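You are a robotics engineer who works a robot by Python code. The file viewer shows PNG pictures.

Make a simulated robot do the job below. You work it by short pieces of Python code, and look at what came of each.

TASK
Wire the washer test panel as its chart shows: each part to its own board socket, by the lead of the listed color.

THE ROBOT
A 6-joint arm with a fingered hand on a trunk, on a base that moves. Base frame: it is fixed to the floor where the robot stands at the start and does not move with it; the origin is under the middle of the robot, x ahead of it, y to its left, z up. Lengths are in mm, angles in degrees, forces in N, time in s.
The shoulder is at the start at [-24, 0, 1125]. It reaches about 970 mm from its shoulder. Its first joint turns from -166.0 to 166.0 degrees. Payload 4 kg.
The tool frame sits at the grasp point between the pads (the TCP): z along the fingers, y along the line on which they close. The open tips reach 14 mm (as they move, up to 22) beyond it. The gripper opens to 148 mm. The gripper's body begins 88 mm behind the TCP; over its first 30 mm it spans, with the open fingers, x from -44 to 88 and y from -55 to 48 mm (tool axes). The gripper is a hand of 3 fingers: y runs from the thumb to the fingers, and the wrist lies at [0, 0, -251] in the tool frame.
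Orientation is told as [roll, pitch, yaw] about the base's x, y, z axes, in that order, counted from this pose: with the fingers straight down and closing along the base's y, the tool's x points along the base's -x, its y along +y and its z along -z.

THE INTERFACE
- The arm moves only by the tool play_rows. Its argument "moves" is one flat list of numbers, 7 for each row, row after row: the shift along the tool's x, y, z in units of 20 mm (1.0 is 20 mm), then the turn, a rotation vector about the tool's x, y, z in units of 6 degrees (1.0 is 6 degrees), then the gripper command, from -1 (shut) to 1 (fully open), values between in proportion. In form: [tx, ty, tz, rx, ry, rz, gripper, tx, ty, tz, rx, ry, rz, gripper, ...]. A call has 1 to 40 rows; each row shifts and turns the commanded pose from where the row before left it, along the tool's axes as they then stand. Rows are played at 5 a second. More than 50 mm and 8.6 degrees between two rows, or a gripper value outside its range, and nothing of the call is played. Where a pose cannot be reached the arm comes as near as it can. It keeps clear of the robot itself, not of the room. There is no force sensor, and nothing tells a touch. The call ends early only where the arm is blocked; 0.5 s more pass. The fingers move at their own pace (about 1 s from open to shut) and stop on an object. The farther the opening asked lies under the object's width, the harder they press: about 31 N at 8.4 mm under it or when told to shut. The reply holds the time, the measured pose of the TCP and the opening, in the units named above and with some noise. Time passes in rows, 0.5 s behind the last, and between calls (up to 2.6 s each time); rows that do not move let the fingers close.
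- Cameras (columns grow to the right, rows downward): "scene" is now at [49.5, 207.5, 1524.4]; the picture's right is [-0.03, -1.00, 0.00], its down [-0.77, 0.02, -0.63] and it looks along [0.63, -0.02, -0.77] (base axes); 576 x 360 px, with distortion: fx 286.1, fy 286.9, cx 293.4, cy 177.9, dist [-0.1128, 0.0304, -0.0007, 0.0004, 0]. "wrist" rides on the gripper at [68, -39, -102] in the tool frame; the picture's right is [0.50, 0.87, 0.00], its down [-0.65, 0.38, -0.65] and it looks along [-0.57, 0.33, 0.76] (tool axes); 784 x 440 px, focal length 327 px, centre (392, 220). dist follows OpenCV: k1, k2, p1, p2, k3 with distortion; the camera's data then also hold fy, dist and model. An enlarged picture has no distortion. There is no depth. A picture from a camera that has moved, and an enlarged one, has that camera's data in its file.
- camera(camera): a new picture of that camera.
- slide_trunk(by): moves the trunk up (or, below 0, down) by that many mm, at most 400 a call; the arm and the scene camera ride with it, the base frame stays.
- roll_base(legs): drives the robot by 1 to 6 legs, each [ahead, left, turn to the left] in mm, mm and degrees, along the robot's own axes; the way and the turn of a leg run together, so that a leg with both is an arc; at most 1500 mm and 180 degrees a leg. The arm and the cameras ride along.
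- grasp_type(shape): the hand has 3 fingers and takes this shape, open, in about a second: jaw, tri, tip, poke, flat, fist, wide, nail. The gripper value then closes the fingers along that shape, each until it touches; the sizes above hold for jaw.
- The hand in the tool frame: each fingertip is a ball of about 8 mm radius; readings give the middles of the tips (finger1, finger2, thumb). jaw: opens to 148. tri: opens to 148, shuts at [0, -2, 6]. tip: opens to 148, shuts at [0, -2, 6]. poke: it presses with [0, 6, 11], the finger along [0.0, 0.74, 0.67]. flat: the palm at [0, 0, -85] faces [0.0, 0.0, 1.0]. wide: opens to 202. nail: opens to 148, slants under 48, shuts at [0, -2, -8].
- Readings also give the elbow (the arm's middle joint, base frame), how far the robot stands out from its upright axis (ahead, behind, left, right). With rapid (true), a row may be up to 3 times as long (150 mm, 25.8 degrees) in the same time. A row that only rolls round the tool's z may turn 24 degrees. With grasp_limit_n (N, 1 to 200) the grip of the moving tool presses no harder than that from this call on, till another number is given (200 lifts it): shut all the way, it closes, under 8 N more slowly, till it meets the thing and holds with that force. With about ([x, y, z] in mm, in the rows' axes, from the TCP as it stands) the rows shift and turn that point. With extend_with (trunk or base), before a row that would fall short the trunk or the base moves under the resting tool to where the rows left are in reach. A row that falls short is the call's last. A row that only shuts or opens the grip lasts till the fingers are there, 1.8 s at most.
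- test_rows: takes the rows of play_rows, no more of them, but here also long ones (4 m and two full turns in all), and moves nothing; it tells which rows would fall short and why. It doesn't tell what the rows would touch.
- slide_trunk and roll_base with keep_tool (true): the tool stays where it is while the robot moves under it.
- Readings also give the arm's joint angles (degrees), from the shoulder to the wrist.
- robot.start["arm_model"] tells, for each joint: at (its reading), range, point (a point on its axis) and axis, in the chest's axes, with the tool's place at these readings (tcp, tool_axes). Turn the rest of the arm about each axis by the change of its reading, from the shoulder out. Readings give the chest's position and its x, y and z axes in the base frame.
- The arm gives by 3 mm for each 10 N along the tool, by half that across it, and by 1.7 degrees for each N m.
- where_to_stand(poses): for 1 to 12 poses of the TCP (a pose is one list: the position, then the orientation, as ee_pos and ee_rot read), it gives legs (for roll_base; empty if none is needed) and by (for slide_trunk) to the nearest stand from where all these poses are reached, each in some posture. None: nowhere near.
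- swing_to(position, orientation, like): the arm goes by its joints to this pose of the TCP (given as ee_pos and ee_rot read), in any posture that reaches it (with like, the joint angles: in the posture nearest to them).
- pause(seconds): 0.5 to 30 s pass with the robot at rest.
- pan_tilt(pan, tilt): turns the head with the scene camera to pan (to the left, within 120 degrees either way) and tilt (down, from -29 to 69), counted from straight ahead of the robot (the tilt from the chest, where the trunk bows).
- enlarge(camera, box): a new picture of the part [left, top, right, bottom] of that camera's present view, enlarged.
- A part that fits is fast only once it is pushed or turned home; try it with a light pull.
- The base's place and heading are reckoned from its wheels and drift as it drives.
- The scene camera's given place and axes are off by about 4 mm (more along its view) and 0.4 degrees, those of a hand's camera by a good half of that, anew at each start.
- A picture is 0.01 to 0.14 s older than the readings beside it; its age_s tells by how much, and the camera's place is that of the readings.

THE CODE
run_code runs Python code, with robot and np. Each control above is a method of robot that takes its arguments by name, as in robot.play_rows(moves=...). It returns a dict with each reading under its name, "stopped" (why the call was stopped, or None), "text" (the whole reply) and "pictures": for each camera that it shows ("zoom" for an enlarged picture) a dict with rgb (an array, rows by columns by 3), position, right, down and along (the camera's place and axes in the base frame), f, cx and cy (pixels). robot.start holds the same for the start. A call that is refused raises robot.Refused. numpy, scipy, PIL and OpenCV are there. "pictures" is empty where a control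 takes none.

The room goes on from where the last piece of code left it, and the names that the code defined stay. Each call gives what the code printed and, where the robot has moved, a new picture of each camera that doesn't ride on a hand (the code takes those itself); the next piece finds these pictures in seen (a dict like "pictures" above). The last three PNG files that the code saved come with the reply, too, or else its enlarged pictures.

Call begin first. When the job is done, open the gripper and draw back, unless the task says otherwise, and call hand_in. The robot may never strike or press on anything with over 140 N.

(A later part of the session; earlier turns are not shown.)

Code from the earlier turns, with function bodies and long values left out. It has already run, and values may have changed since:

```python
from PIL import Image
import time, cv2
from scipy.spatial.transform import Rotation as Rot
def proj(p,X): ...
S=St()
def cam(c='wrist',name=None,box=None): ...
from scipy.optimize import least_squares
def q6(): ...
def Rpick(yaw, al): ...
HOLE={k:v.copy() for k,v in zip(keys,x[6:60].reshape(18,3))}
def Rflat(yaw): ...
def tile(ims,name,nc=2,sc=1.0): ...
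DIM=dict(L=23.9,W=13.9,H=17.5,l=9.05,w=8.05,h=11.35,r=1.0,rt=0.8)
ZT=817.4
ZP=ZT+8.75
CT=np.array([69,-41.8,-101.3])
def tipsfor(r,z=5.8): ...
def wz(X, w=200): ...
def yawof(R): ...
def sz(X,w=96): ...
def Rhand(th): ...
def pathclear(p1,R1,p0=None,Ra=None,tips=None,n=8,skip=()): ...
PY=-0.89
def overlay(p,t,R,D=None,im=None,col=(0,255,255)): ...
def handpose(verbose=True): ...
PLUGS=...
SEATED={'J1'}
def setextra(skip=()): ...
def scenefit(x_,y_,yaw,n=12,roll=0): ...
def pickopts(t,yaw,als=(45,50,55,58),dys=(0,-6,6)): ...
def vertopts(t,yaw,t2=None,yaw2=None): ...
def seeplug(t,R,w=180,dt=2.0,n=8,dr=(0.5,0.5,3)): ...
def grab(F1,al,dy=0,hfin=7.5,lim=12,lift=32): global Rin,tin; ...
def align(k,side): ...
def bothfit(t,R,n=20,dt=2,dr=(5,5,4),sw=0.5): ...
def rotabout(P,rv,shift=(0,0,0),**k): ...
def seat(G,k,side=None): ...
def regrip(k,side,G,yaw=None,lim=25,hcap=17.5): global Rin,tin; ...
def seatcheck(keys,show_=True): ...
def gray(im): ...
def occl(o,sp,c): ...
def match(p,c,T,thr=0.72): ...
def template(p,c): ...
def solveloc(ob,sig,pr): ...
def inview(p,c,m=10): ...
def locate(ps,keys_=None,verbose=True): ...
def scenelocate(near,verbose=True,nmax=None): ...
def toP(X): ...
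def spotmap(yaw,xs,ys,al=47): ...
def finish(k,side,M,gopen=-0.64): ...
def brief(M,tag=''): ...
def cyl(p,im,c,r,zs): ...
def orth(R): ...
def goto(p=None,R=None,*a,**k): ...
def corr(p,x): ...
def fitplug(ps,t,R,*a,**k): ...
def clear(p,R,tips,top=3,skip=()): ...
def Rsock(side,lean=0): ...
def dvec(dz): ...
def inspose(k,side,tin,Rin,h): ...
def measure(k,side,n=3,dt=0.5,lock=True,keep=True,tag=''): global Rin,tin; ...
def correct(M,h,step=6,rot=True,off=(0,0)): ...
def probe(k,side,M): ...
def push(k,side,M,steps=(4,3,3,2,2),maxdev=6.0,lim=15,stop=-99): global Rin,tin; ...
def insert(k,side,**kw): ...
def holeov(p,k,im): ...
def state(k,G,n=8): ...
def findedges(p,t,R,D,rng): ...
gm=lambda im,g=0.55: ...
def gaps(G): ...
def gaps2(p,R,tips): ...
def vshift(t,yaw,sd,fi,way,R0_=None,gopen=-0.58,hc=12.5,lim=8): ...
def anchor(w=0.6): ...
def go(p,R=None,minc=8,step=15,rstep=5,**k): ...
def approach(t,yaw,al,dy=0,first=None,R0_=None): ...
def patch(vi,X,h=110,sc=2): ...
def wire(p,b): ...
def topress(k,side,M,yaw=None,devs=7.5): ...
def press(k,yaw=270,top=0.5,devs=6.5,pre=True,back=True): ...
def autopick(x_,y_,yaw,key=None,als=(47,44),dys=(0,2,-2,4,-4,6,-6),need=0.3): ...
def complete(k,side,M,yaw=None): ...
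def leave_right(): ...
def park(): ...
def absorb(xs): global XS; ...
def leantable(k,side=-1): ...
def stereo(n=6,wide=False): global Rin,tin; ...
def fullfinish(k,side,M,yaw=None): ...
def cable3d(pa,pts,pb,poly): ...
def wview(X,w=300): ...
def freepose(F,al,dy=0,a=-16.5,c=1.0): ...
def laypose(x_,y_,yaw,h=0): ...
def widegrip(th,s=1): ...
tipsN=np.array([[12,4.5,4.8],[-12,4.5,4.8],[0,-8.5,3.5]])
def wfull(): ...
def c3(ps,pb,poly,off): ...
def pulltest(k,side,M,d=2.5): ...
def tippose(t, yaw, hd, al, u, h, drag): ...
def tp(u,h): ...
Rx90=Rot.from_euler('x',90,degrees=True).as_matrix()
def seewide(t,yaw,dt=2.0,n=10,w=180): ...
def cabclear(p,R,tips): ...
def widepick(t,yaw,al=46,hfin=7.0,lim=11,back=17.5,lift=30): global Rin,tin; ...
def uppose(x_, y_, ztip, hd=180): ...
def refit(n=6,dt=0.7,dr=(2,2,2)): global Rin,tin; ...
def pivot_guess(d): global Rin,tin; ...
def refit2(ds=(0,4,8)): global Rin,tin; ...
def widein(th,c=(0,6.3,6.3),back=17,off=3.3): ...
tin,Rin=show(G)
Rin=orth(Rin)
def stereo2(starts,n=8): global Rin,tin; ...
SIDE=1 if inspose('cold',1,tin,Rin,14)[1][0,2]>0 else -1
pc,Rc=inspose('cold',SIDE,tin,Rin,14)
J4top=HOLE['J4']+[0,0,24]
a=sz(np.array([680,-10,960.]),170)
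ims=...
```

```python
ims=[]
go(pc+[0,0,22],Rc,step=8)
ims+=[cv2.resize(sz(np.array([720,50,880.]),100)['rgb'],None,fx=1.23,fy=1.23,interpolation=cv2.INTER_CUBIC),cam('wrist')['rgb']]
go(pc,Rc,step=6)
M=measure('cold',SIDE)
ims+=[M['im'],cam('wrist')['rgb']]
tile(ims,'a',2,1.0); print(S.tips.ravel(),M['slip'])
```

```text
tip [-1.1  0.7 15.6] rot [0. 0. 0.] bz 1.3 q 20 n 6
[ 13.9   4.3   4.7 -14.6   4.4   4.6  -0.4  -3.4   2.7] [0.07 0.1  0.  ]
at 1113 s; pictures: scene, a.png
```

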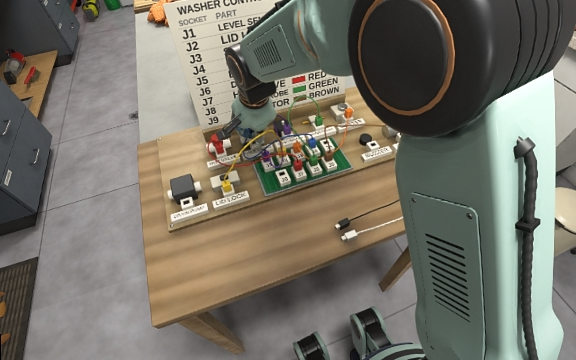

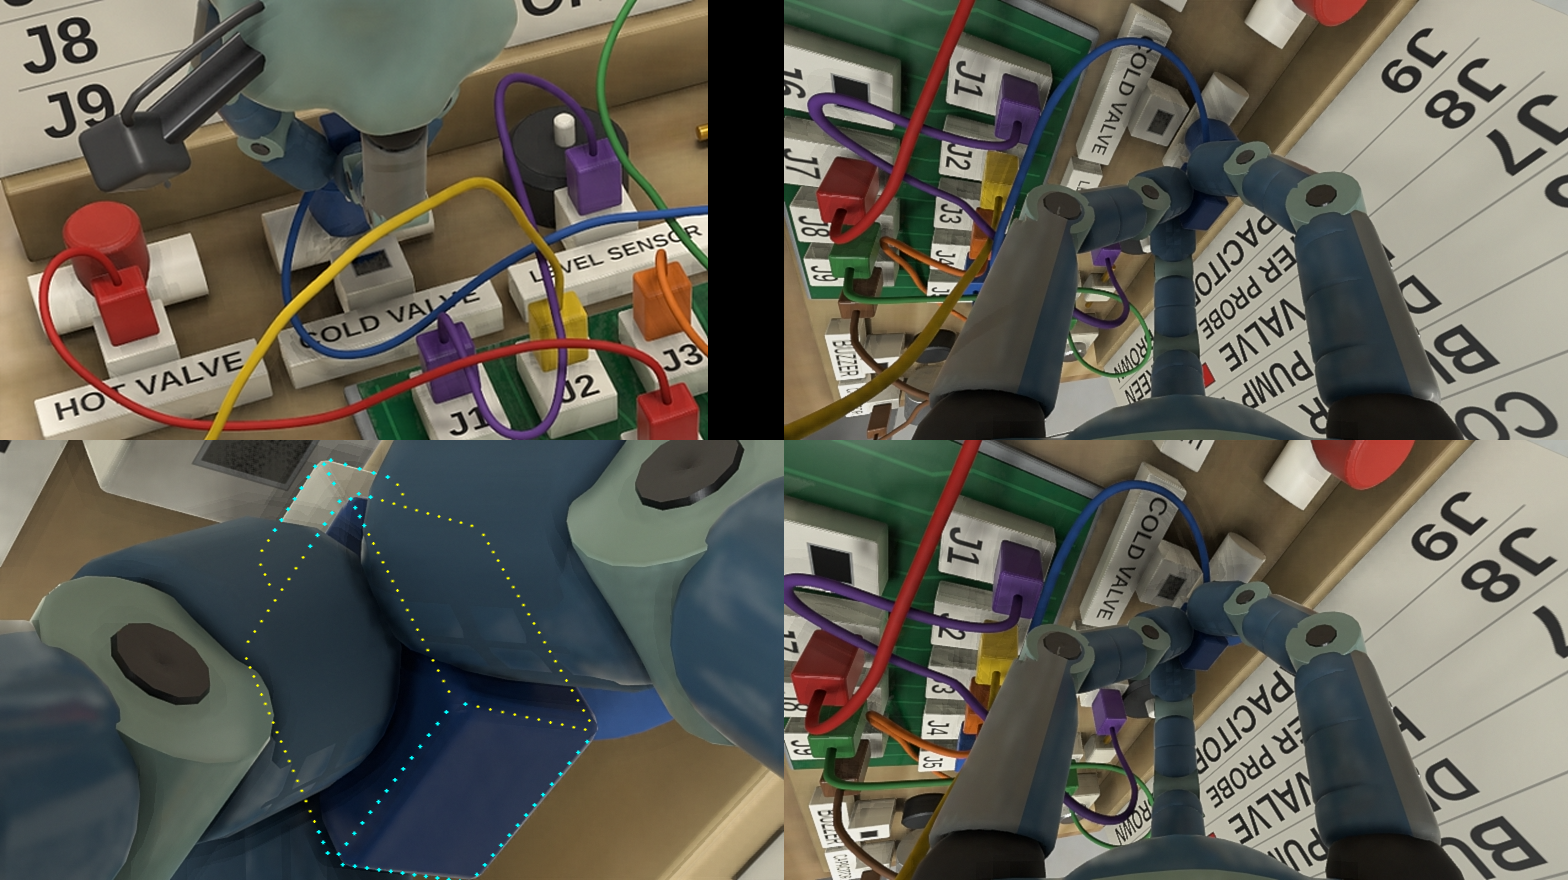

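```python
def bright(im,g=0.6): return (255*(im/255.)**g).astype(np.uint8)
tin0,Rin0=tin.copy(),Rin.copy()
M=align('cold',SIDE); print(tin-tin0); im0=bright(M['im'])
M=probe('cold',SIDE,M); print(M['slip'])
tile([im0,bright(M['im'])],'a',2,1.0)
```

```text
tip [-1.1  0.7 15.6] rot [0. 0. 0.] bz 1.3 q 21 n 6
 tip [-0.1  0.2  8.1] rot [ 0.  0. -0.] bz 1.4 q 22 n 5
 tip [ 0.1 -0.   2.3] rot [ 0. -0.  0.] bz 1.2 q 21 n 4
[ 0. -0. -0.]
probe tip [ 0.4  0.1 -1.2] rot [ 0. -0.  0.] bz 2.6 q 19 n 3
[ 0.2   0.78 -0.17]
at 1115 s; pictures: scene, a.png
```

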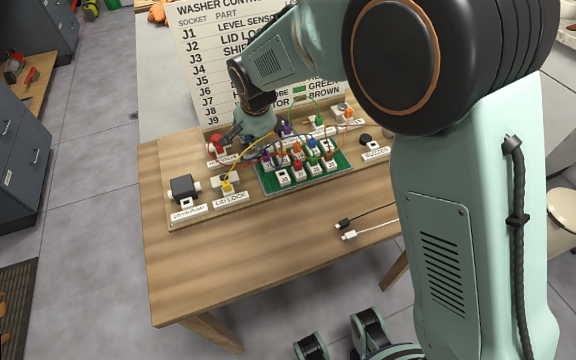

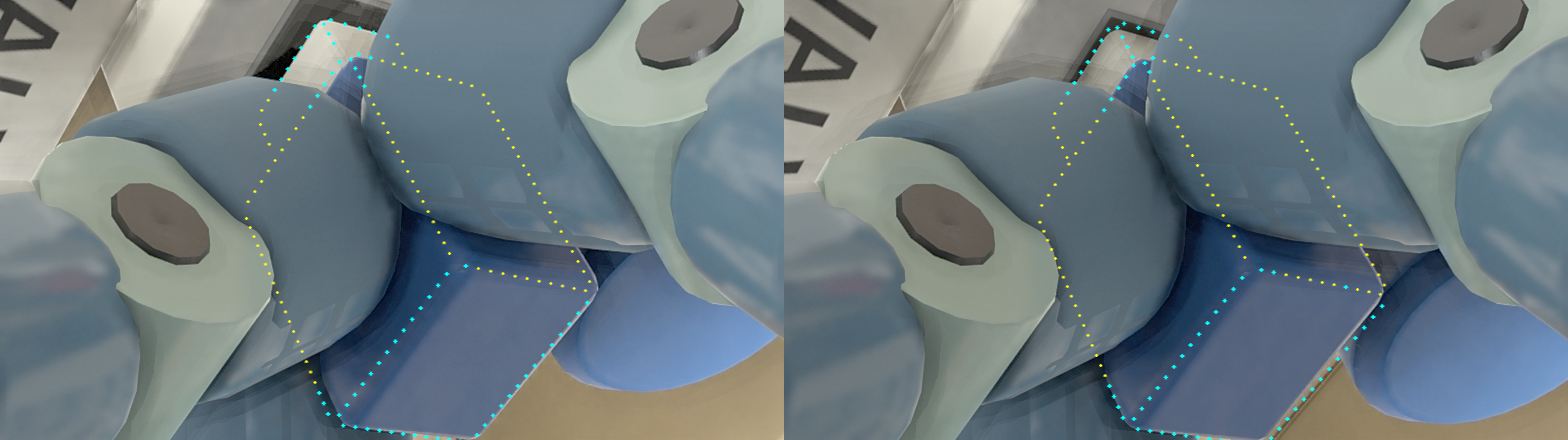

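```python
b0=M['b0']; goto(g=-1,grasp_limit_n=18,quiet=True); ims=[]
def step(k,side,dz):
    goto(S.cp+dvec(-dz),step=1.5,quiet=True); M=measure(k,side,lock=True,n=6,dt=0.8,tag='push',keep=False); M['dev']=M['pt'][2]-S.cp[2]-b0; print('   dev',round(M['dev'],1),'slip',M['slip'].round(1),S.tips.ravel()); return M
for dz in (3,2.5):
    M=step('cold',SIDE,dz); ims.append(bright(M['im']))
    if M['dev']>5.5: break
tile(ims,'a',2,1.0)
```

```text
push tip [ 0.7 -0.3 -2.3] rot [ 0. -0.  0.] bz 3.8 q 16 n 3
   dev 2.6 slip [-0.2  1.4 -0.6] [ 13.9   4.3   4.7 -14.6   4.4   4.6  -0.1  -1.6   2. ]
push tip [ 1.  -0.1 -3.3] rot [ 0. -0.  0.] bz 4.8 q 14 n 4
   dev 3.6 slip [-0.5  1.9 -1. ] [ 13.9   4.3   4.7 -14.6   4.4   4.6  -0.1  -1.6   2. ]
at 1117 s; pictures: scene, a.png
```

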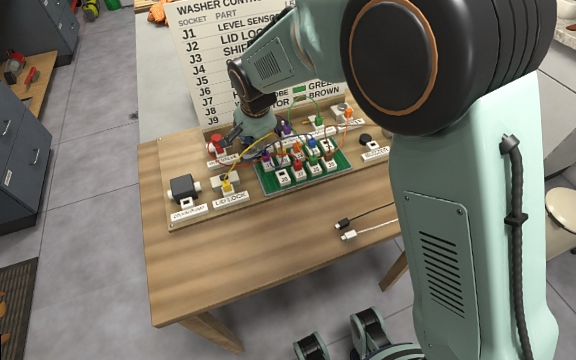

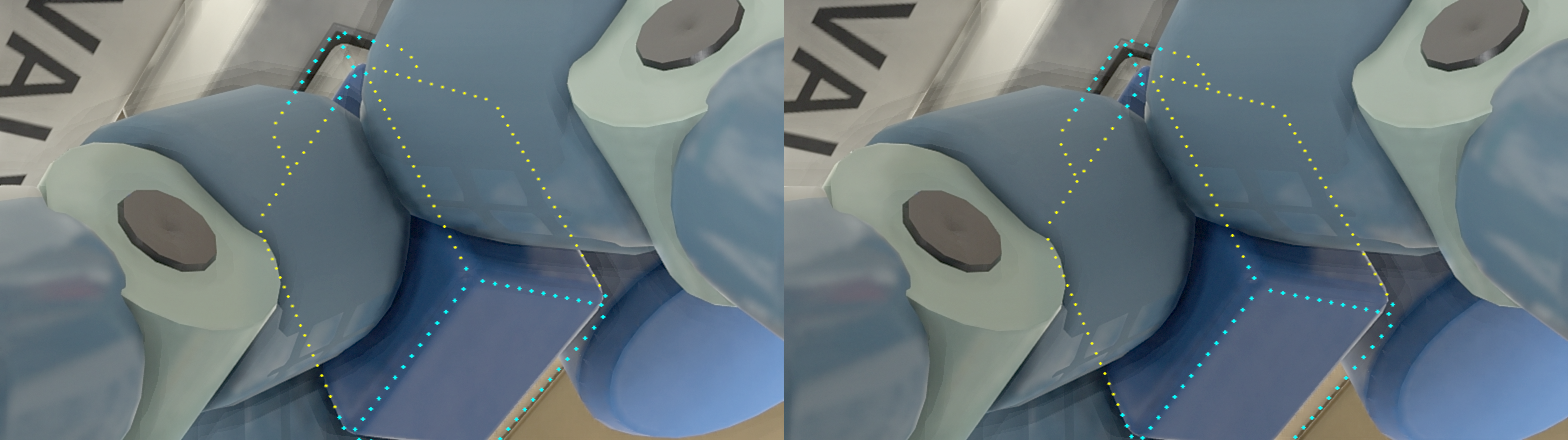

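```python
_wz0=wz
S.gam=1.0
def wz(X,w=200):
    p=_wz0(X,w)
    if S.gam!=1.0:
        im=(p['rgb']/255.)**S.gam*255*S.gain; p=dict(p); p['rgb']=np.clip(im,0,255).astype(np.uint8)
    return p
S.gam=0.7; S.gain=1.5
tin,Rin=M['t1']-0.3*M['slip'],M['R1']
M=measure('cold',SIDE,lock=False,n=14,dt=0.9,tag='free',keep=False); print(M['slip'],M['G']['tot'])
tile([M['im'],bright(sz(HOLE['cold']+[0,0,10],64)['rgb'],0.7)],'a',2,1.0)
```

```text
free tip [ 0.7 -0.8 -3.1] rot [ 0. -0.  0.] bz 4.8 q 15 n 4
[-0.79  0.36 -0.58] 16
at 1117 s; pictures: a.png
```

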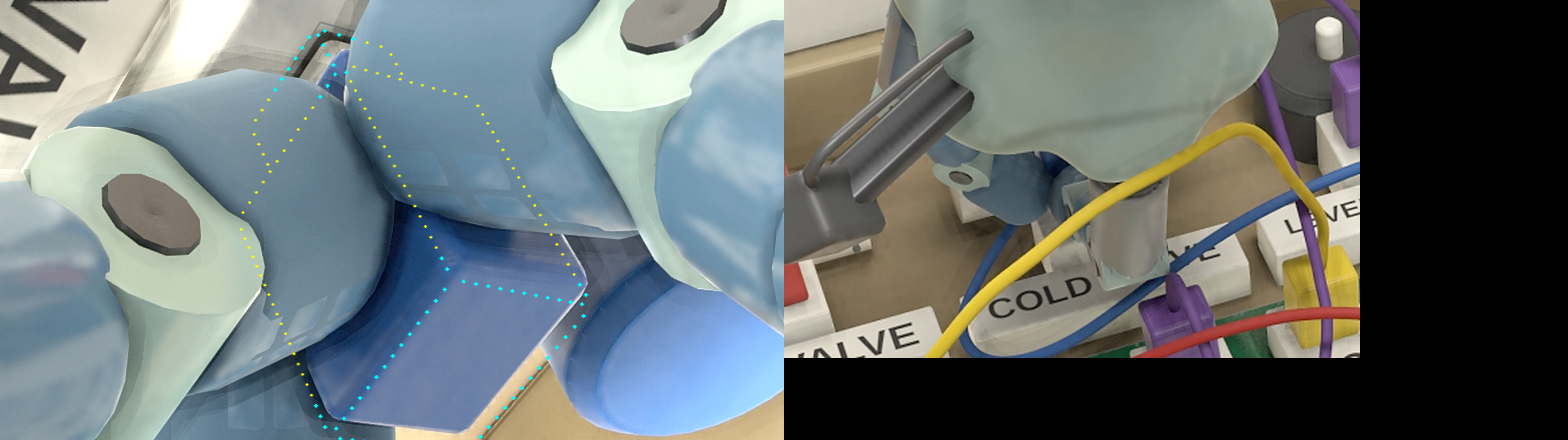

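```python
def pnp(M,pts,k,side):
    z=M['z']; e=0.4; L,W,H=DIM['L']-e,DIM['W']/2-e,DIM['H']/2-e
    mod=dict(A=(-L,W,H),B=(-L,-W,H),C=(-L,-W,-H),D=(-L,W,-H),E=(-e,W,H))
    P=np.array([mod[n] for n in pts]); U=np.array(list(pts.values()),float)
    def pose(x): return tin+x[:3],Rot.from_rotvec(x[3:],degrees=True).as_matrix()@Rin
    def r(x):
        t,R=pose(x); X=(P@R.T+t)@S.cR.T+S.cp; return np.r_[((proj(z,X)-U)/2.5).ravel(),((t-R[:,0]*17)[0]-0.1)/0.3,x[4:]/3]
    s=least_squares(r,np.zeros(6)); t,R=pose(s.x); tip=M['pt']+M['Rt']@(t+R[:,0]*DIM['l'])-HOLE[k]
    print('pnp t',t,'theta',np.degrees(np.arccos(R[2,0])).round(1),'tip',tip.round(1),'rot',Rot.from_matrix(M['Rt']@R@Rsock(side).T).as_rotvec(degrees=True).round(1),'res',np.abs(s.fun).max().round(1))
    return t,R
t_,R_=pnp(M,dict(A=(447,256),B=(586,284),C=(467,430),D=(331,417),E=(347,52)),'cold',SIDE)
tile([overlay(M['z'],S.cp+S.cR@t_,S.cR@R_)],'a',1)
```

```text
pnp t [-0.5   5.17 23.16] theta 18.6 tip [ 1.6 -0.1 -4.4] rot [-0.2 -1.8  1.6] res 1.3
at 1117 s; pictures: a.png
```

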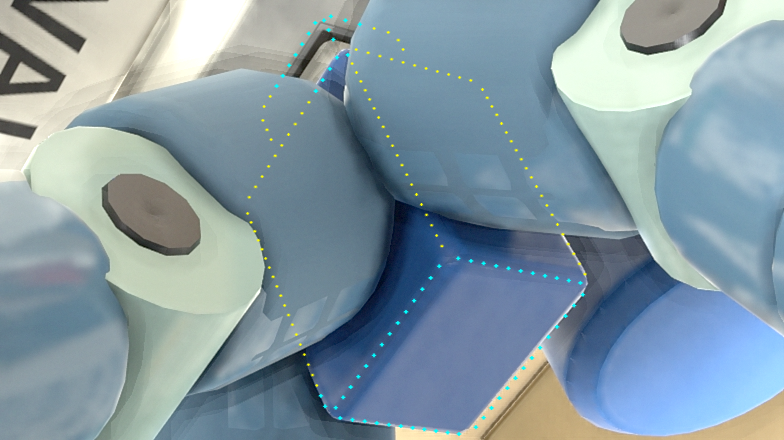

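```python
tin,Rin=t_,orth(R_); ims=[]; S.gain=1.25
for dz in (2.5,2.5,2):
    M=step('cold',SIDE,dz); ims.append(M['z']['rgb']); print(clear(M['pt'],M['Rt'],S.tips,2))
    if M['dev']>6: break
tile(ims,'a',3,0.75)
```

```text
push tip [ 2.2 -1.6 -4.1] rot [-0. -2.  2.] bz 6.3 q 11 n 4
   dev 5.0 slip [-1.3  1.  -1.1] [ 13.9   4.3   4.7 -14.6   4.4   4.6  -0.1  -1.6   2. ]
[(8.0, 'PJ1', -38), (8.7, 'cold', 3)]
push tip [ 2.7 -1.7 -7.2] rot [-0. -2.  1.] bz 5.0 q 10 n 3
   dev 3.8 slip [-1.6  1.7 -1.5] [ 13.9   4.3   4.7 -14.6   4.4   4.6  -0.1  -1.6   2. ]
[(4.4, 'PJ1', -38), (5.0, 'cold', 3)]
push tip [ 2.7 -2.  -7.4] rot [-0. -2.  2.] bz 6.3 q 9 n 3
   dev 5.1 slip [-1.8  2.2 -1.8] [ 13.9   4.3   4.7 -14.6   4.4   4.6  -0.1  -1.6   2. ]
[(3.6, 'PJ1', -38), (4.4, 'cold', 3)]
at 1119 s; pictures: scene, a.png
```

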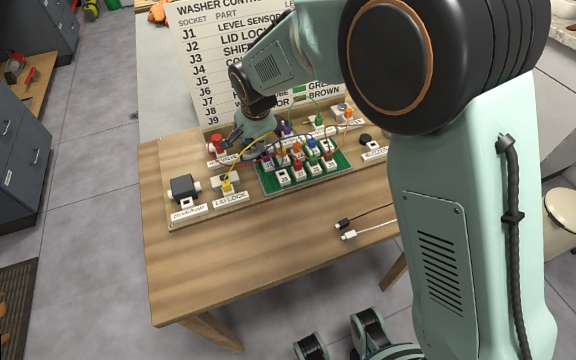

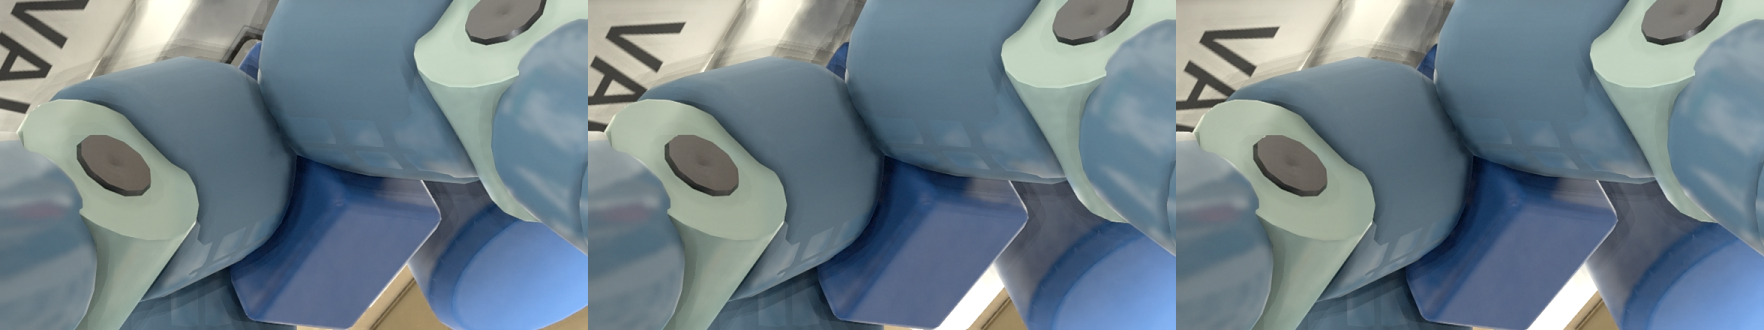

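```python
goto(S.cp+[0,0,M['dev']],step=2,quiet=True); pa,_,_=handpose(False)
goto(S.cp+[0,0,2.5],step=1.5,quiet=True); pb,_,_=handpose(False); print('hand rose',(pb-pa).round(2),'bias',(pb-S.cp).round(1))
goto(S.cp+[0,0,-2.5],step=1.5,quiet=True)
goto(S.cp+[0,0,1],g=-0.68,quiet=True); print(S.w,S.tips.ravel()); goto(S.cp+[0,0,6],step=3,quiet=True); goto(g=-0.6,quiet=True); SEATED.add('cold'); setextra(); goto(S.cp+[0,0,13],step=5,quiet=True)
S.gain=1.15; G=bothfit(HOLE['cold']+[0,0,0.8],Rsock(1),n=10,dt=0.8,dr=(2,2,2)); seat(G,'cold')
tile(G['ims']+[cam('wrist')['rgb']],'a',3,0.7)
```

```text
hand rose [ 0.65 -0.01  0.94] bias [-0.6  1.4  0.4]
24.6 [ 15.    8.6   4.7 -14.5   7.4   5.1  -0.7 -15.    3.2]
cold seat [ 0.09 -0.18  1.32] [-2.39 -7.75 -1.05] 35.6 50
at 1125 s; pictures: scene, a.png
```

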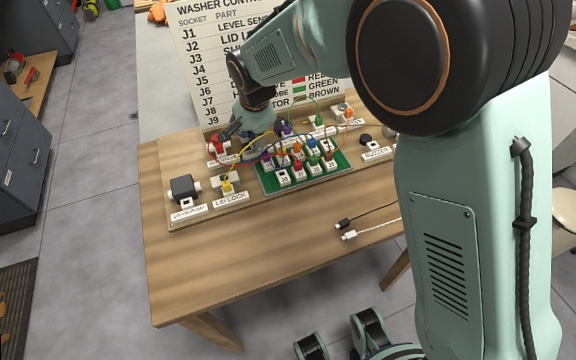

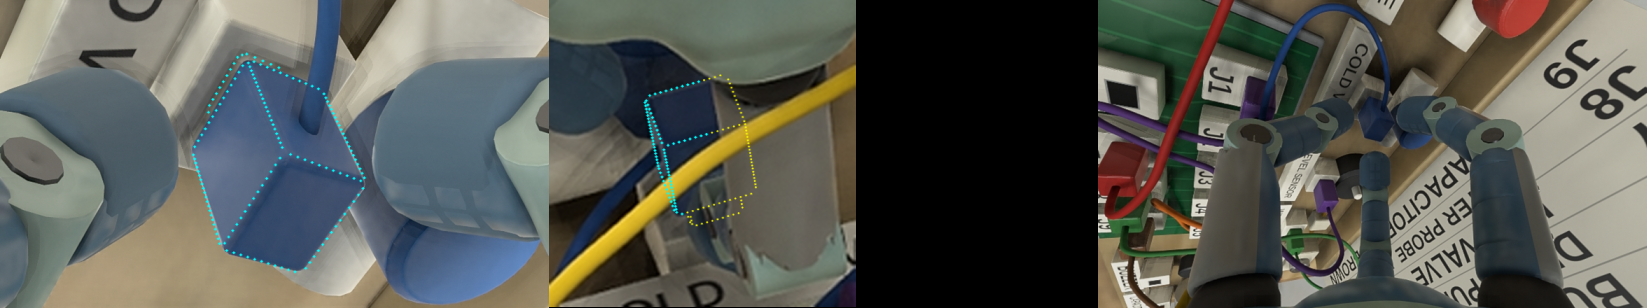

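```python
k='cold'; R=Rpick(180+PY,0); p=np.r_[HOLE[k][:2],851.45+DIM['L']+16.8+1.5]; print(clear(p+[0,0,6],R,S.tips,3),pathclear(p+[0,0,6],R))
ims=press('cold',180,top=1.5,devs=7,pre=False,back=False); tile(ims,'a',3,0.7)
```

```text
[(9.4, 'Pcold', 8), (15.8, 'coldknob', 8), (29.0, 'PJ1', 3)] ((5.1, 'Pcold', 7), 'minj5', 38, 'err', 0, 'qend', array([-8., 31., 69., -2., 69.,  9.]))
press (height,dev) [(2.3, 2.8), (0.9, 4.4), (0.8, 7.3)] w 5.4
cold seat [-0.09  0.11  0.31] [-0.8  -0.78  0.24] 74.2 96
at 1134 s; pictures: scene, a.png
```

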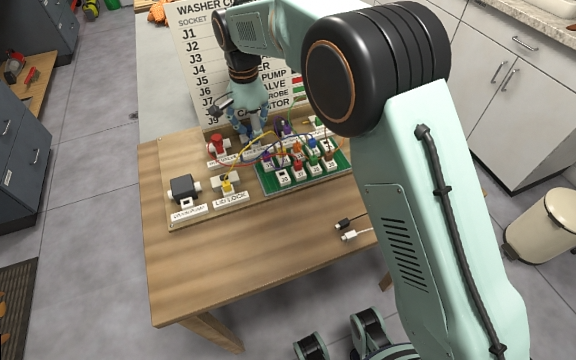

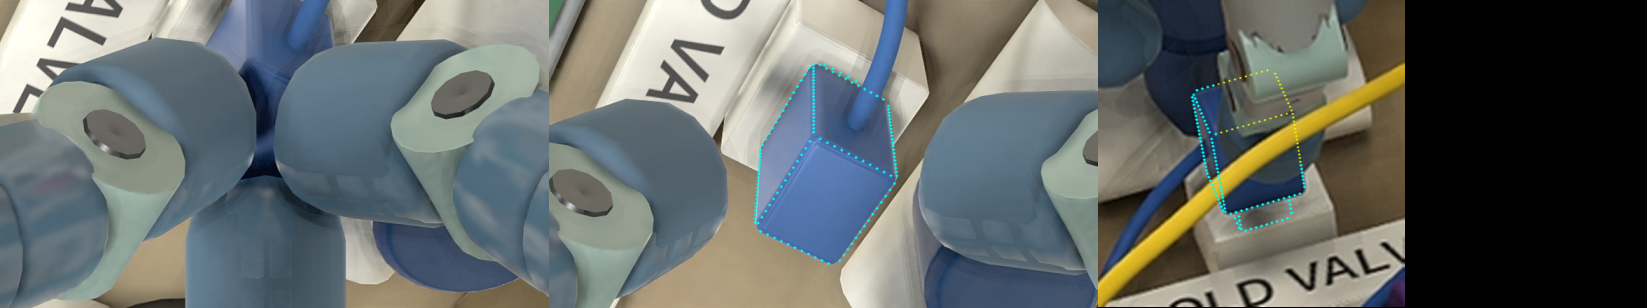

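```python
S.gam=1.0
goto(S.cp+[0,0,30],step=8); goto(S.cp+[-5,0,110],step=20); anchor(); go([560,0,1080],Rpick(200,0),step=30,rstep=7); park()
tW,RW=np.array([-0.17,3.2,22.9]),Rhand(20)@Rx90; tipsW=np.array([[13.9,4.3,4.7],[-14.4,4.4,4.6],[-0.1,-3,2.5]])
for d in (-9,-5):
    p,R=inspose('J6',1,tW,RW,d); print('wide',d,clear(p,R,tipsW,3),clear(p,R,tipsfor(18.5),2),cabclear(p,R,tipsW))
    p,R=inspose('J6',1,np.array([-0.2,0.8,19.8]),Rhand(27),d); print('narrow',d,clear(p,R,tipsN,3),cabclear(p,R,tipsN))
a=sz(np.array([660,60,890.]),140); Image.fromarray(cv2.resize(a['rgb'],None,fx=2,fy=2,interpolation=cv2.INTER_CUBIC)).save('a.png')
```

```text
wide -9 [(-4.6, 'PJ7', -7), (4.7, 'J6', 4), (9.7, 'J7', 6)] [(-5.9, 'PJ7', -2), (-3.4, 'J6', 7)] [(0, 'red', -11, [610.0, -17.0, 886.0]), (13, 'purple', -3, [620.0, 32.0, 889.0]), (25, 'yellow', -100, [616.0, 65.0, 971.0])]
narrow -9 [(-1.3, 'J6', 5), (10.2, 'J1', 6), (11.8, 'J2', 6)] [(-40, 'yellow', -112, [611.0, 79.0, 967.0]), (1, 'red', -19, [627.0, 26.0, 895.0]), (8, 'purple', -11, [620.0, 32.0, 889.0])]
wide -5 [(-2.5, 'PJ7', -3), (8.7, 'J6', 4), (13.1, 'J7', 6)] [(-3.2, 'PJ7', -2), (0.5, 'J6', 7)] [(0, 'red', -7, [610.0, -17.0, 886.0]), (12, 'purple', -3, [620.0, 32.0, 889.0]), (23, 'yellow', -78, [615.0, 69.0, 970.0])]
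narrow -5 [(2.4, 'J6', 5), (13.2, 'J1', 6), (13.5, 'PJ1', -7)] [(-38, 'yellow', -112, [611.0, 79.0, 967.0]), (-1, 'red', -15, [627.0, 26.0, 895.0]), (6, 'purple', -3, [620.0, 32.0, 889.0])]
at 1141 s; pictures: scene, a.png
```

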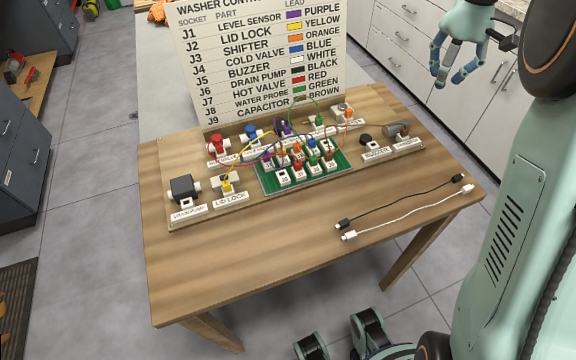

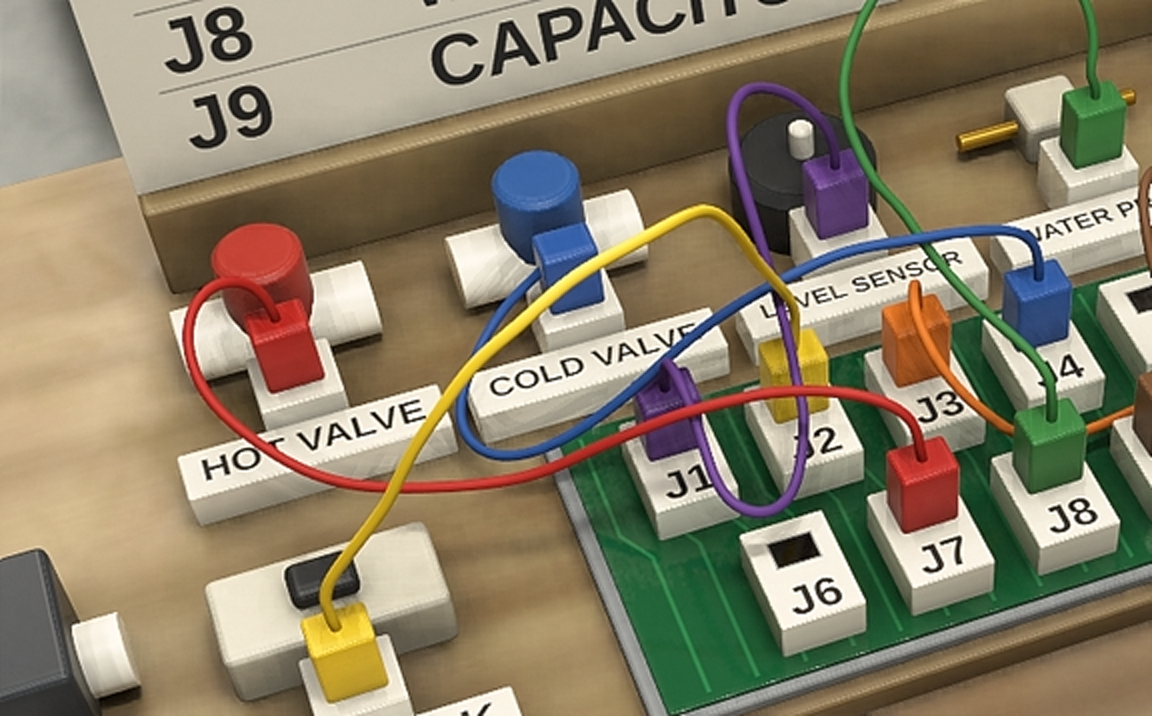

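```python
F=scenefit(441,-49,95); Fw=scenefit(411,-51,90); PLUGS['wL']=(Fw['t'][0],Fw['t'][1],yawof(Fw['R']))
setextra(skip=('kL',)); vertopts(F['t'],yawof(F['R'])); pickopts(F['t'],yawof(F['R']),als=(47,),dys=(0,6,10,-6))
tile([F['im'],Fw['im']],'a',2)
```

```text
scenefit [441.19 -49.77 826.15] [-1.01 -1.39 96.35] 103.8 168
scenefit [411.35 -49.16 826.15] [-0.6  -1.39 89.88] 106.8 143
1 0 [(-10.2, 'wL', 3), (83.1, 'panel', -36)] [   5.   -1.  135.    2.   34. -133.] 
1 1 [(-10.2, 'wL', 3), (69.2, 'PJ8', -110)] [  5.  -1. 135.   2.  34. 107.] 
1 2 [(-9.5, 'wL', 3), (82.2, 'panel', -6)] [  5.  -1. 135.   2.  34. -13.] 
-1 0 [(-6.6, 'wL', 3), (74.1, 'panel', -36)] [  5.  -2. 137.   2.  34.  47.] 
-1 1 [(-7.1, 'wL', 3), (74.1, 'panel', -36)] [  5.  -2. 137.   2.  34. -73.] 
-1 2 [(-7.1, 'wL', 3), (72.3, 'panel', -36)] [  5.  -2. 137.   2.  34. 167.] 
47 0 [(-7.6, 'wL', 3), (61.1, 'panel', -36), (67.2, 'board', -36)] [ 33.  19. 124.  43.  70.  19.]
47 6 [(-4.2, 'wL', 3), (55.9, 'panel', -36), (61.9, 'board', -36)] [ 31.  20. 121.  40.  72.  18.]
47 10 [(-2.0, 'wL', 3), (52.8, 'panel', -36), (58.7, 'board', -36)] [ 29.  21. 119.  37.  74.  18.]
47 -6 [(-10.2, 'wL', 3), (66.8, 'panel', -36), (73.0, 'board', -36)] [ 34.  18. 127.  47.  68.  19.]
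at 1141 s; pictures: a.png
```

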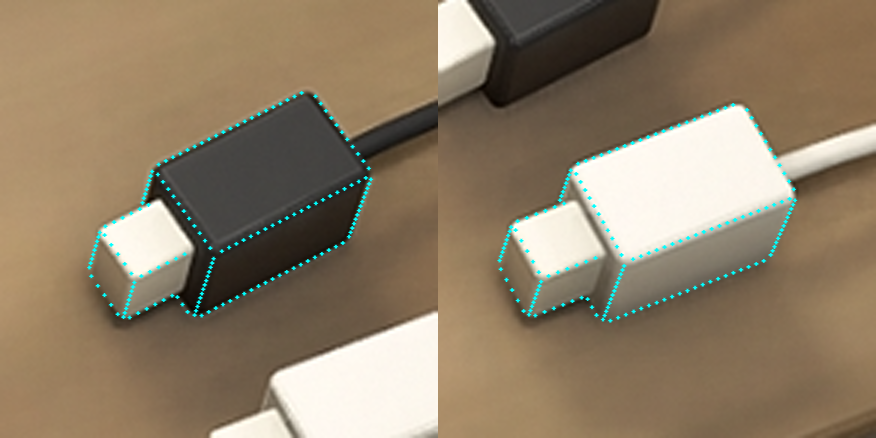

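```python
tk=F['t'].copy(); yk=yawof(F['R']); R=Rpick(yk,42)
def pushpose(t,yaw,s,h,R):
    c=np.array([0,5.3,7.4]); return np.array([t[0],t[1],ZT+h])+Rflat(yaw)[:,0]*s-R@c
goto(g=-0.5); p=pushpose(tk,yk,-40,21,R); print(clear(p,R,tipsfor(7.5),3)); print(pathclear(p+[0,0,100],R))
go(p+[0,0,110],R,step=30,rstep=7); go(p+[0,0,16],R,step=15)
F1=seeplug(tk,Rflat(yk),dt=2.5,n=12); tile([F1['im']],'a',1)
```

```text
[(11.2, 'table', 7), (15.5, 'wL', 7), (71.6, 'panel', -36)]
((90.1, 'wL', 7), 'minj5', 82, 'err', 0, 'qend', array([ 36.,   5., 118.,  36.,  82.,  30.]))
plug [440.73 -46.62 825.45] d [-0.45  3.15 -0.7 ] rpy [ 0.05 -0.15 95.68] 144.3 186
at 1148 s; pictures: scene, a.png
```

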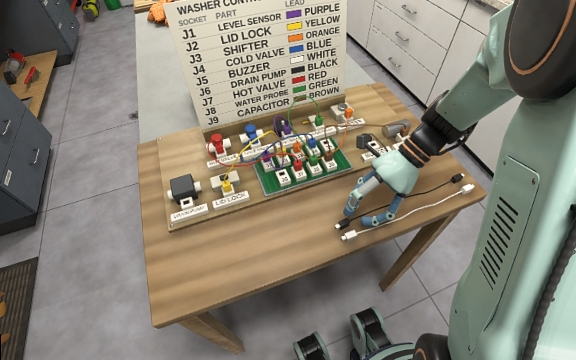

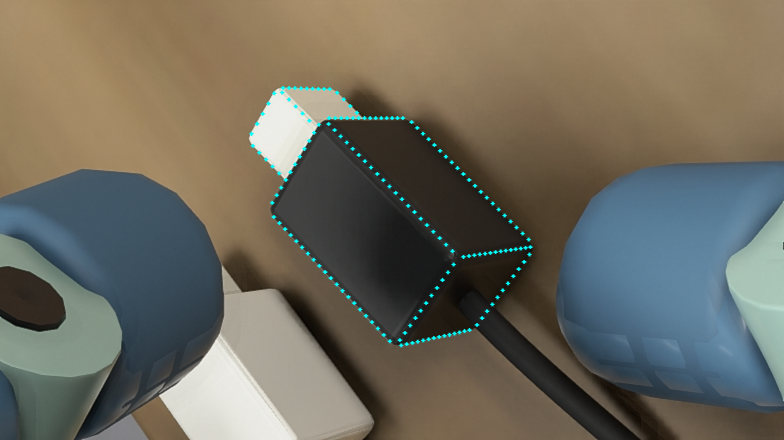

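```python
tk=F1['t'].copy(); yk=yawof(F1['R']); dz=np.array([0,0,np.clip(tk[2]-ZP,-2,2)])
goto(g=-1,grasp_limit_n=8,quiet=True)
goto(pushpose(tk,yk,-41,19.5,R)+dz,R,step=5); goto(pushpose(tk,yk,-28,19.5,R)+dz,R,step=3)
im1=wz(tk-Rflat(yk)[:,0]*5,240)['rgb']
goto(S.cp+Rflat(90)[:,0]*62,step=5)
goto(S.cp+[0,-10,25],step=6); goto(g=-0.64,quiet=True)
im2=cam('wrist')['rgb']; tile([im1,im2],'a',2,0.8)
```

```text
at 1158 s; pictures: scene, a.png
```

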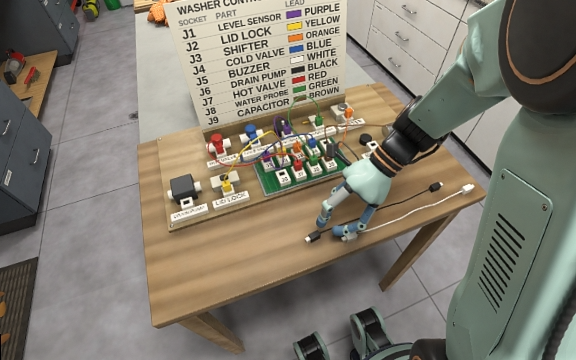

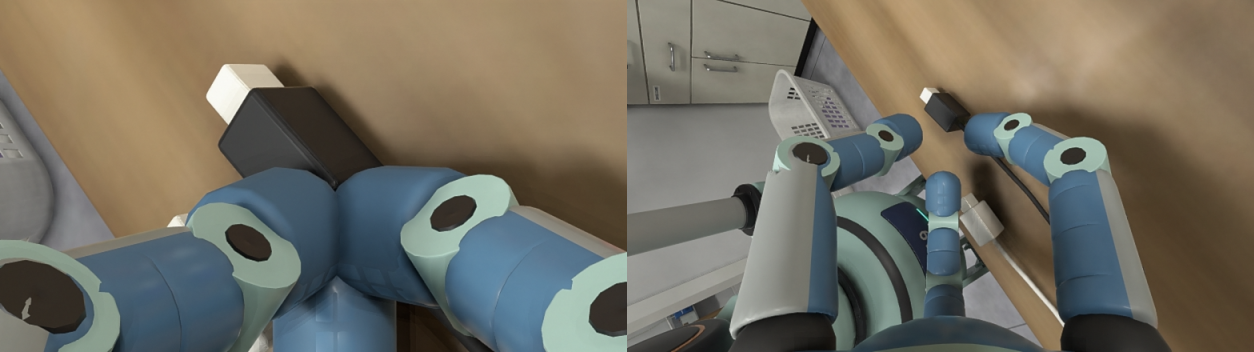

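```python
anchor(); PLUGS.pop('kR',None)
G=autopick(441,15,95,'kL'); print(tin,Rin)
```

```text
scenefit [438.89  19.02 826.15] [-1.05  0.08 97.68] 71.5 99
grip ((1.5, 'wL', -27), 44, -6)
plug [438.3   25.84 825.58] d [-0.59  6.83 -0.57] rpy [-0.47 -0.13 97.63] 129.6 156
plug [437.66  25.52 826.05] d [-0.64 -0.32  0.47] rpy [-0.61 -0.25 97.23] 105.7 150
closed 18.3 [ 13.7   5.    3.8 -12.4   3.9   5.4  -0.4 -16.3   5. ]
lifted 15.7 [ 12.9   5.7   3.9 -12.4   3.9   5.4  -0.4 -11.7   2.8]
 inhand t [ 0.15 -0.7  19.5 ] axis [-0.02 -0.52  0.86] theta 31.0 thin [-1.    0.04 -0.  ] 61.9 95
[ 0.15 -0.7  19.5 ] [[-0.02 -1.   -0.03]
 [-0.52  0.04 -0.86]
 [ 0.86 -0.   -0.52]]
at 1167 s; pictures: scene, a.png
```

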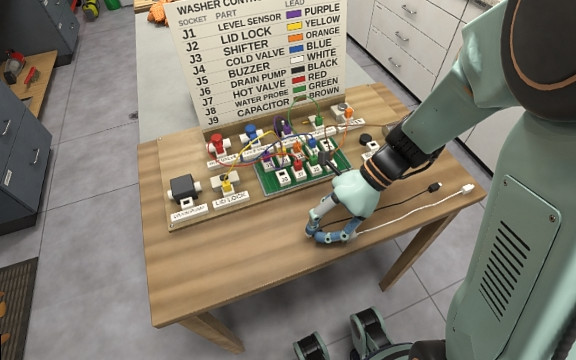

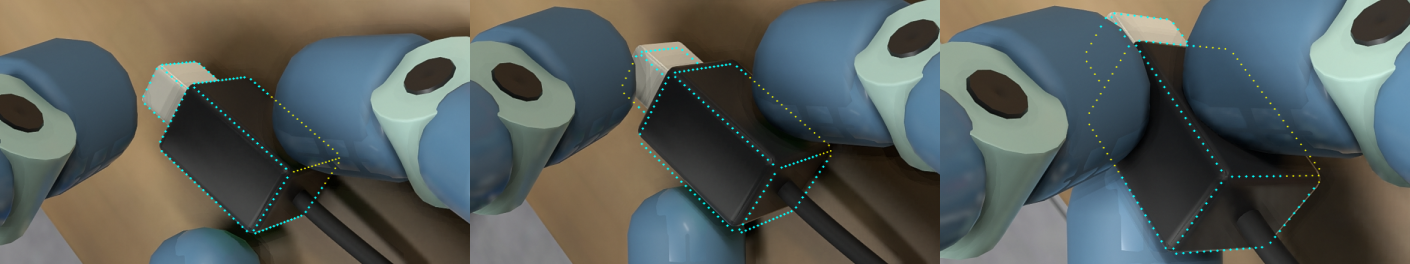

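```python
go([455,105,868],step=15)
go([500,70,900],Rpick(95,35),step=15); go([530,40,915],Rpick(98,30),step=15)
print(S.w,S.tips.ravel())
ims=stereo2([(tin,Rin),(np.array([0,0.5,19.8]),Rhand(28))]); tile(ims,'a',2,0.9)
```

```text
17.1 [ 12.7   5.3   3.5 -12.4   5.1   4.5   0.6 -12.    3.2]
stereo [ 0.43 -0.55 18.7 ] axis [ -1.71 -51.7   85.58] thin [-99.96   2.96  -0.21] 85.8 163 [0.02 0.02 0.03] n 4 scene True
at 1172 s; pictures: scene, a.png
```

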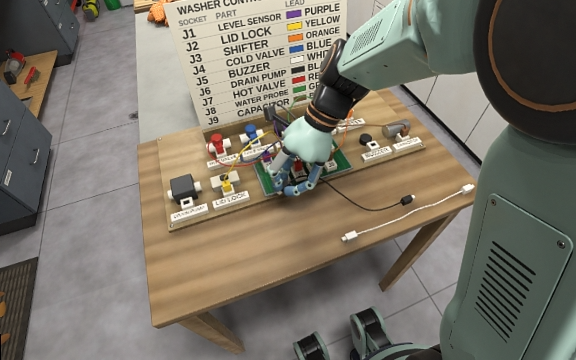

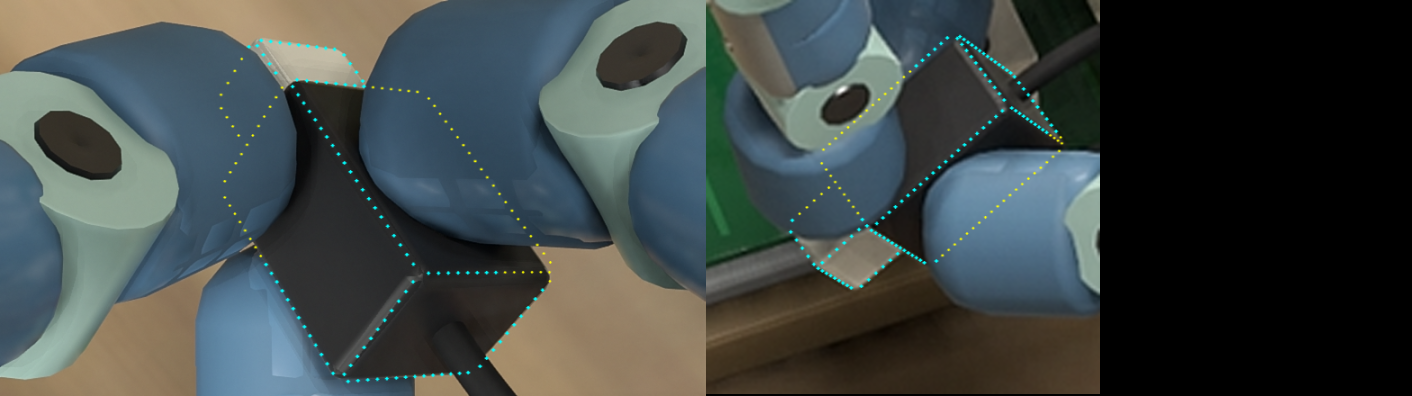

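```python
goto(g=-1,grasp_limit_n=15,quiet=True); goto(S.cp+[0,0,0.5],quiet=True); print(S.tips.ravel())
ims=stereo2([(tin,Rin),(np.array([0,0.5,19.5]),Rhand(28))])
p6,R6=inspose('J6',1,tin,Rin,14); print(p6,[clear(*inspose('J6',1,tin,Rin,d),S.tips,1) for d in (-5,-9)])
go([520,30,985],Rpick(95,0),step=15,rstep=6); go([545,p6[1],1000],R6,step=15,rstep=6); go([568,p6[1],985],R6,step=15)
print('cam',S.cp+S.cR@CT)
im1=cam('wrist')['rgb']
go([570,p6[1],930],R6,step=10)
tile([im1,cam('wrist')['rgb'],sz(np.array([620,60,900.]),140)['rgb']],'a',2,1.0)
```

```text
[ 11.5   5.1   3.4 -10.9   5.1   4.7  -0.8 -11.4   3.1]
stereo [ 0.69 -0.2  18.39] axis [ -0.69 -49.03  87.15] thin [-100.      0.28   -0.64] 89.9 156 [0.02 0.02 0.03] n 4 scene True
[603.68  27.72 890.64] [[(0.7, 'J6', 4)], [(-2.5, 'J6', 4)]]
cam [ 638.69  112.91 1053.46]
at 1180 s; pictures: scene, a.png
```

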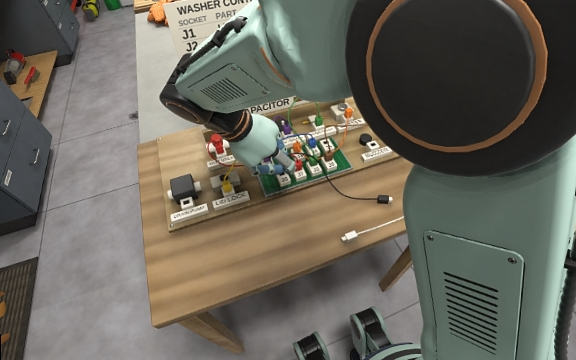

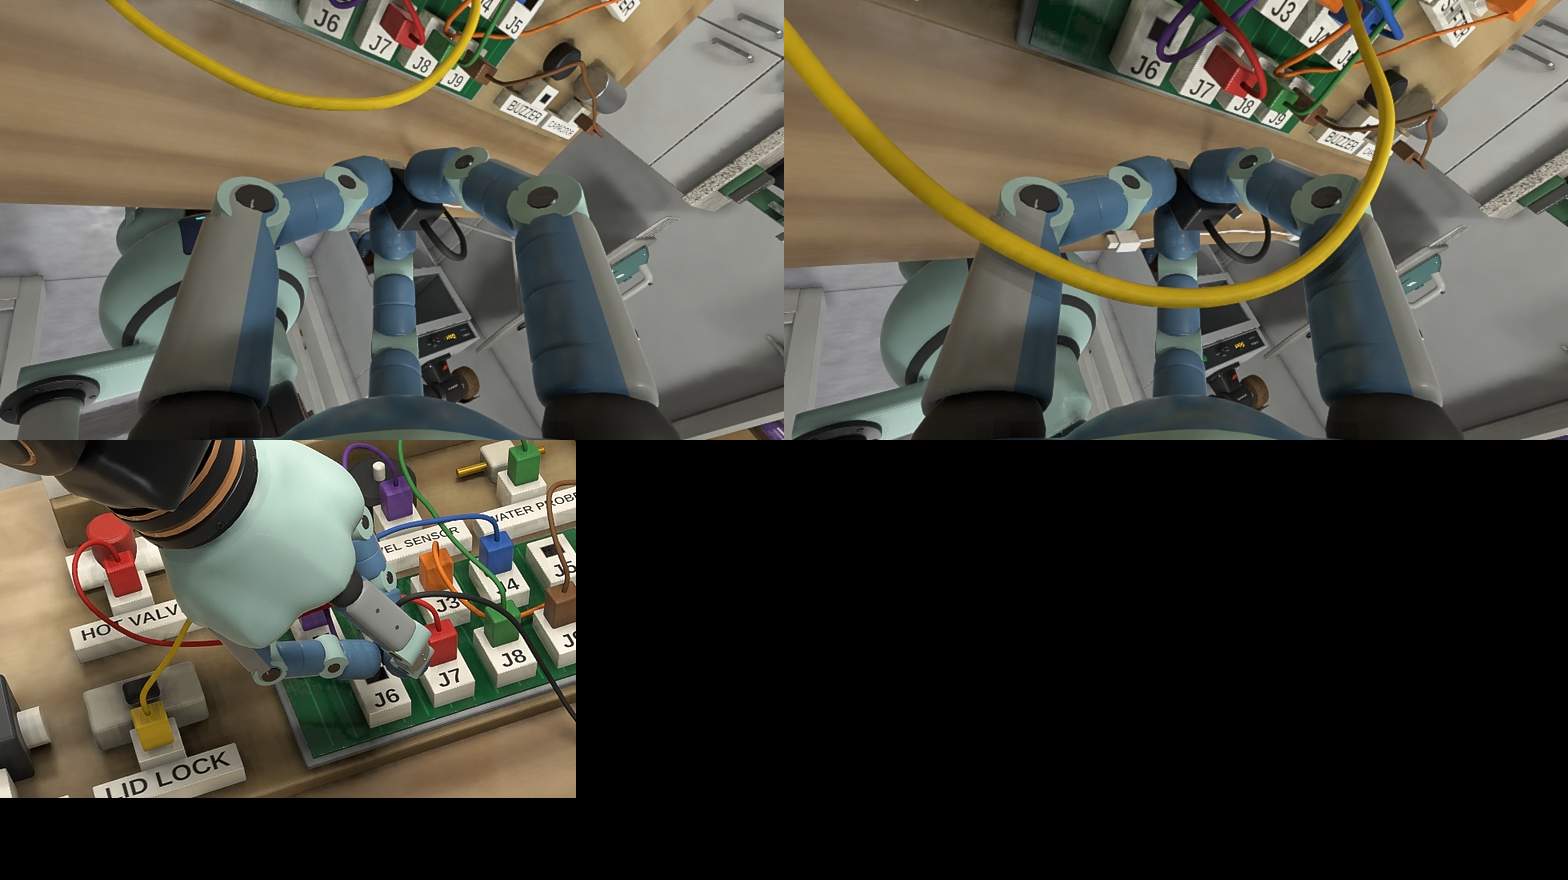

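```python
go([568,p6[1],p6[2]-2],R6,step=8,minc=4); im1=cam('wrist')['rgb']
go(p6+[0,0,-2],R6,step=6,minc=4)
M=measure('J6',1)
tile([im1,cam('wrist')['rgb'],sz(np.array([620,60,890.]),120)['rgb'],M['im']],'a',2,1.0); print(M['slip'])
```

```text
tip [ 0.2  1.1 11.3] rot [-0.  0. -0.] bz 0.0 q 49 n 5
[ 0.24 -0.53  0.32]
at 1183 s; pictures: scene, a.png
```

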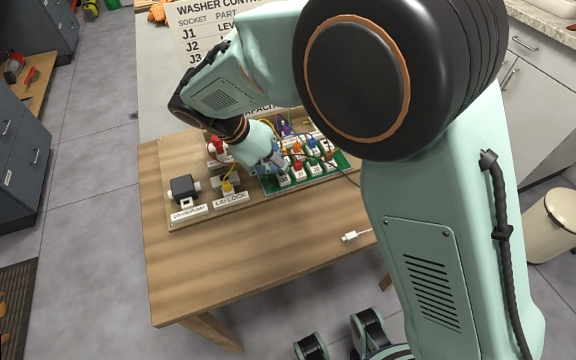

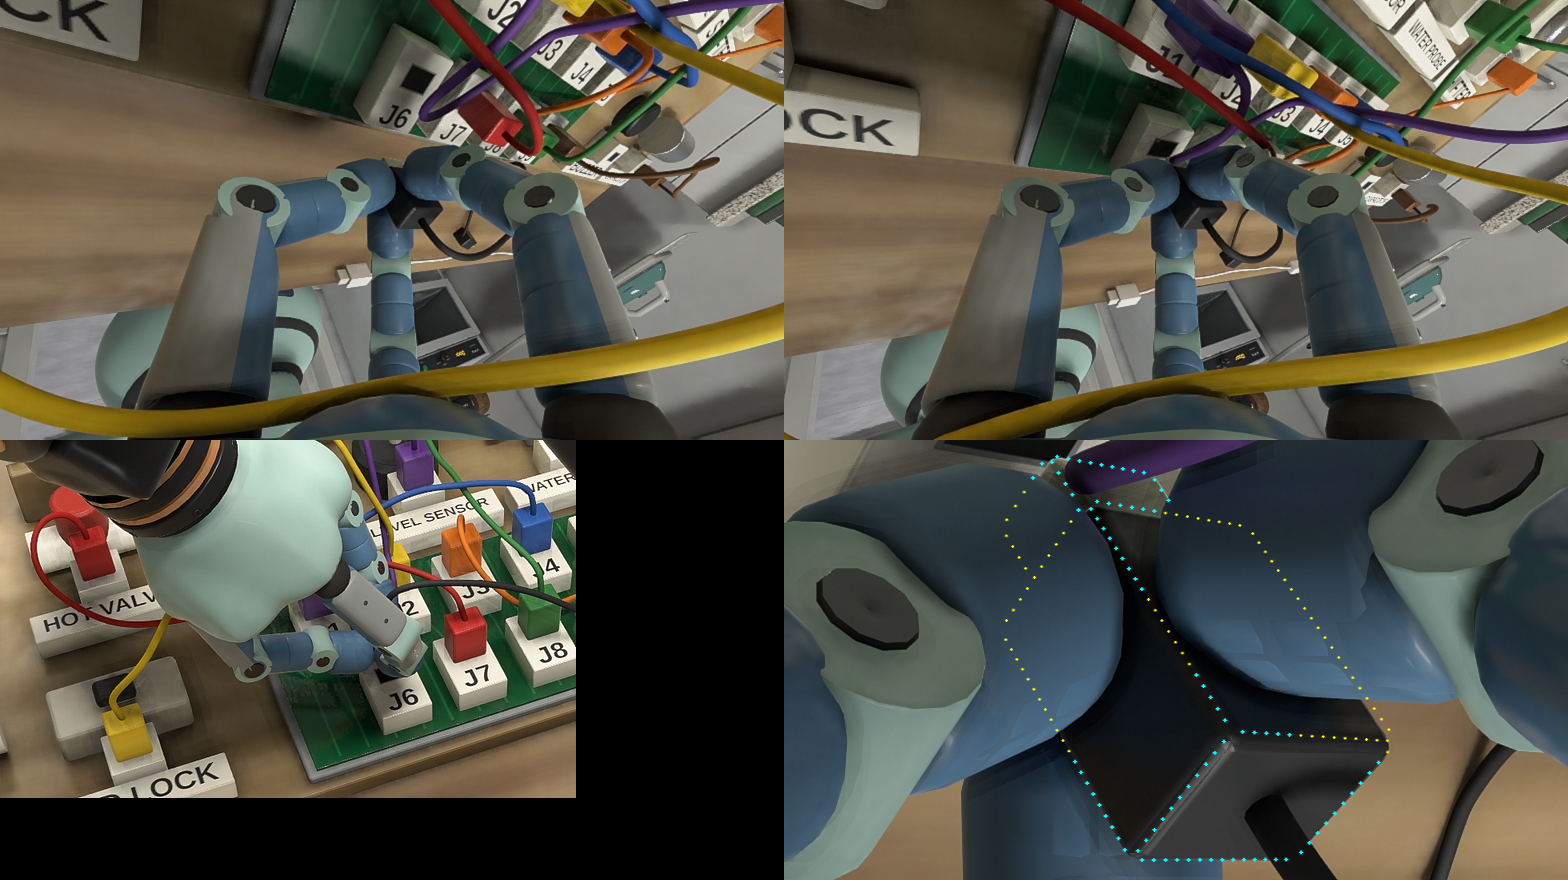

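```python
pa=S.cp.copy()
print(pathclear(pa+[26,0,-3],S.cR))
goto(pa+[26,0,-3],step=5); im1=cam('wrist')['rgb']; robot.pause(seconds=1.5)
goto(pa+[0,0,-3],step=5); im2=cam('wrist')['rgb']
z=wz(HOLE['J6']+[8,0,10],260)
tile([im1,im2,bright(z['rgb'],0.7)],'a',2,1.0)
```

```text
((4.1, 'PJ1', 5), 'minj5', 68, 'err', 0, 'qend', array([-21.,  23.,  92., -34.,  69., 128.]))
dev [ 0.42 -1.93  1.76] [ 0.02 -0.06  0.08]
at 1188 s; pictures: scene, a.png
```

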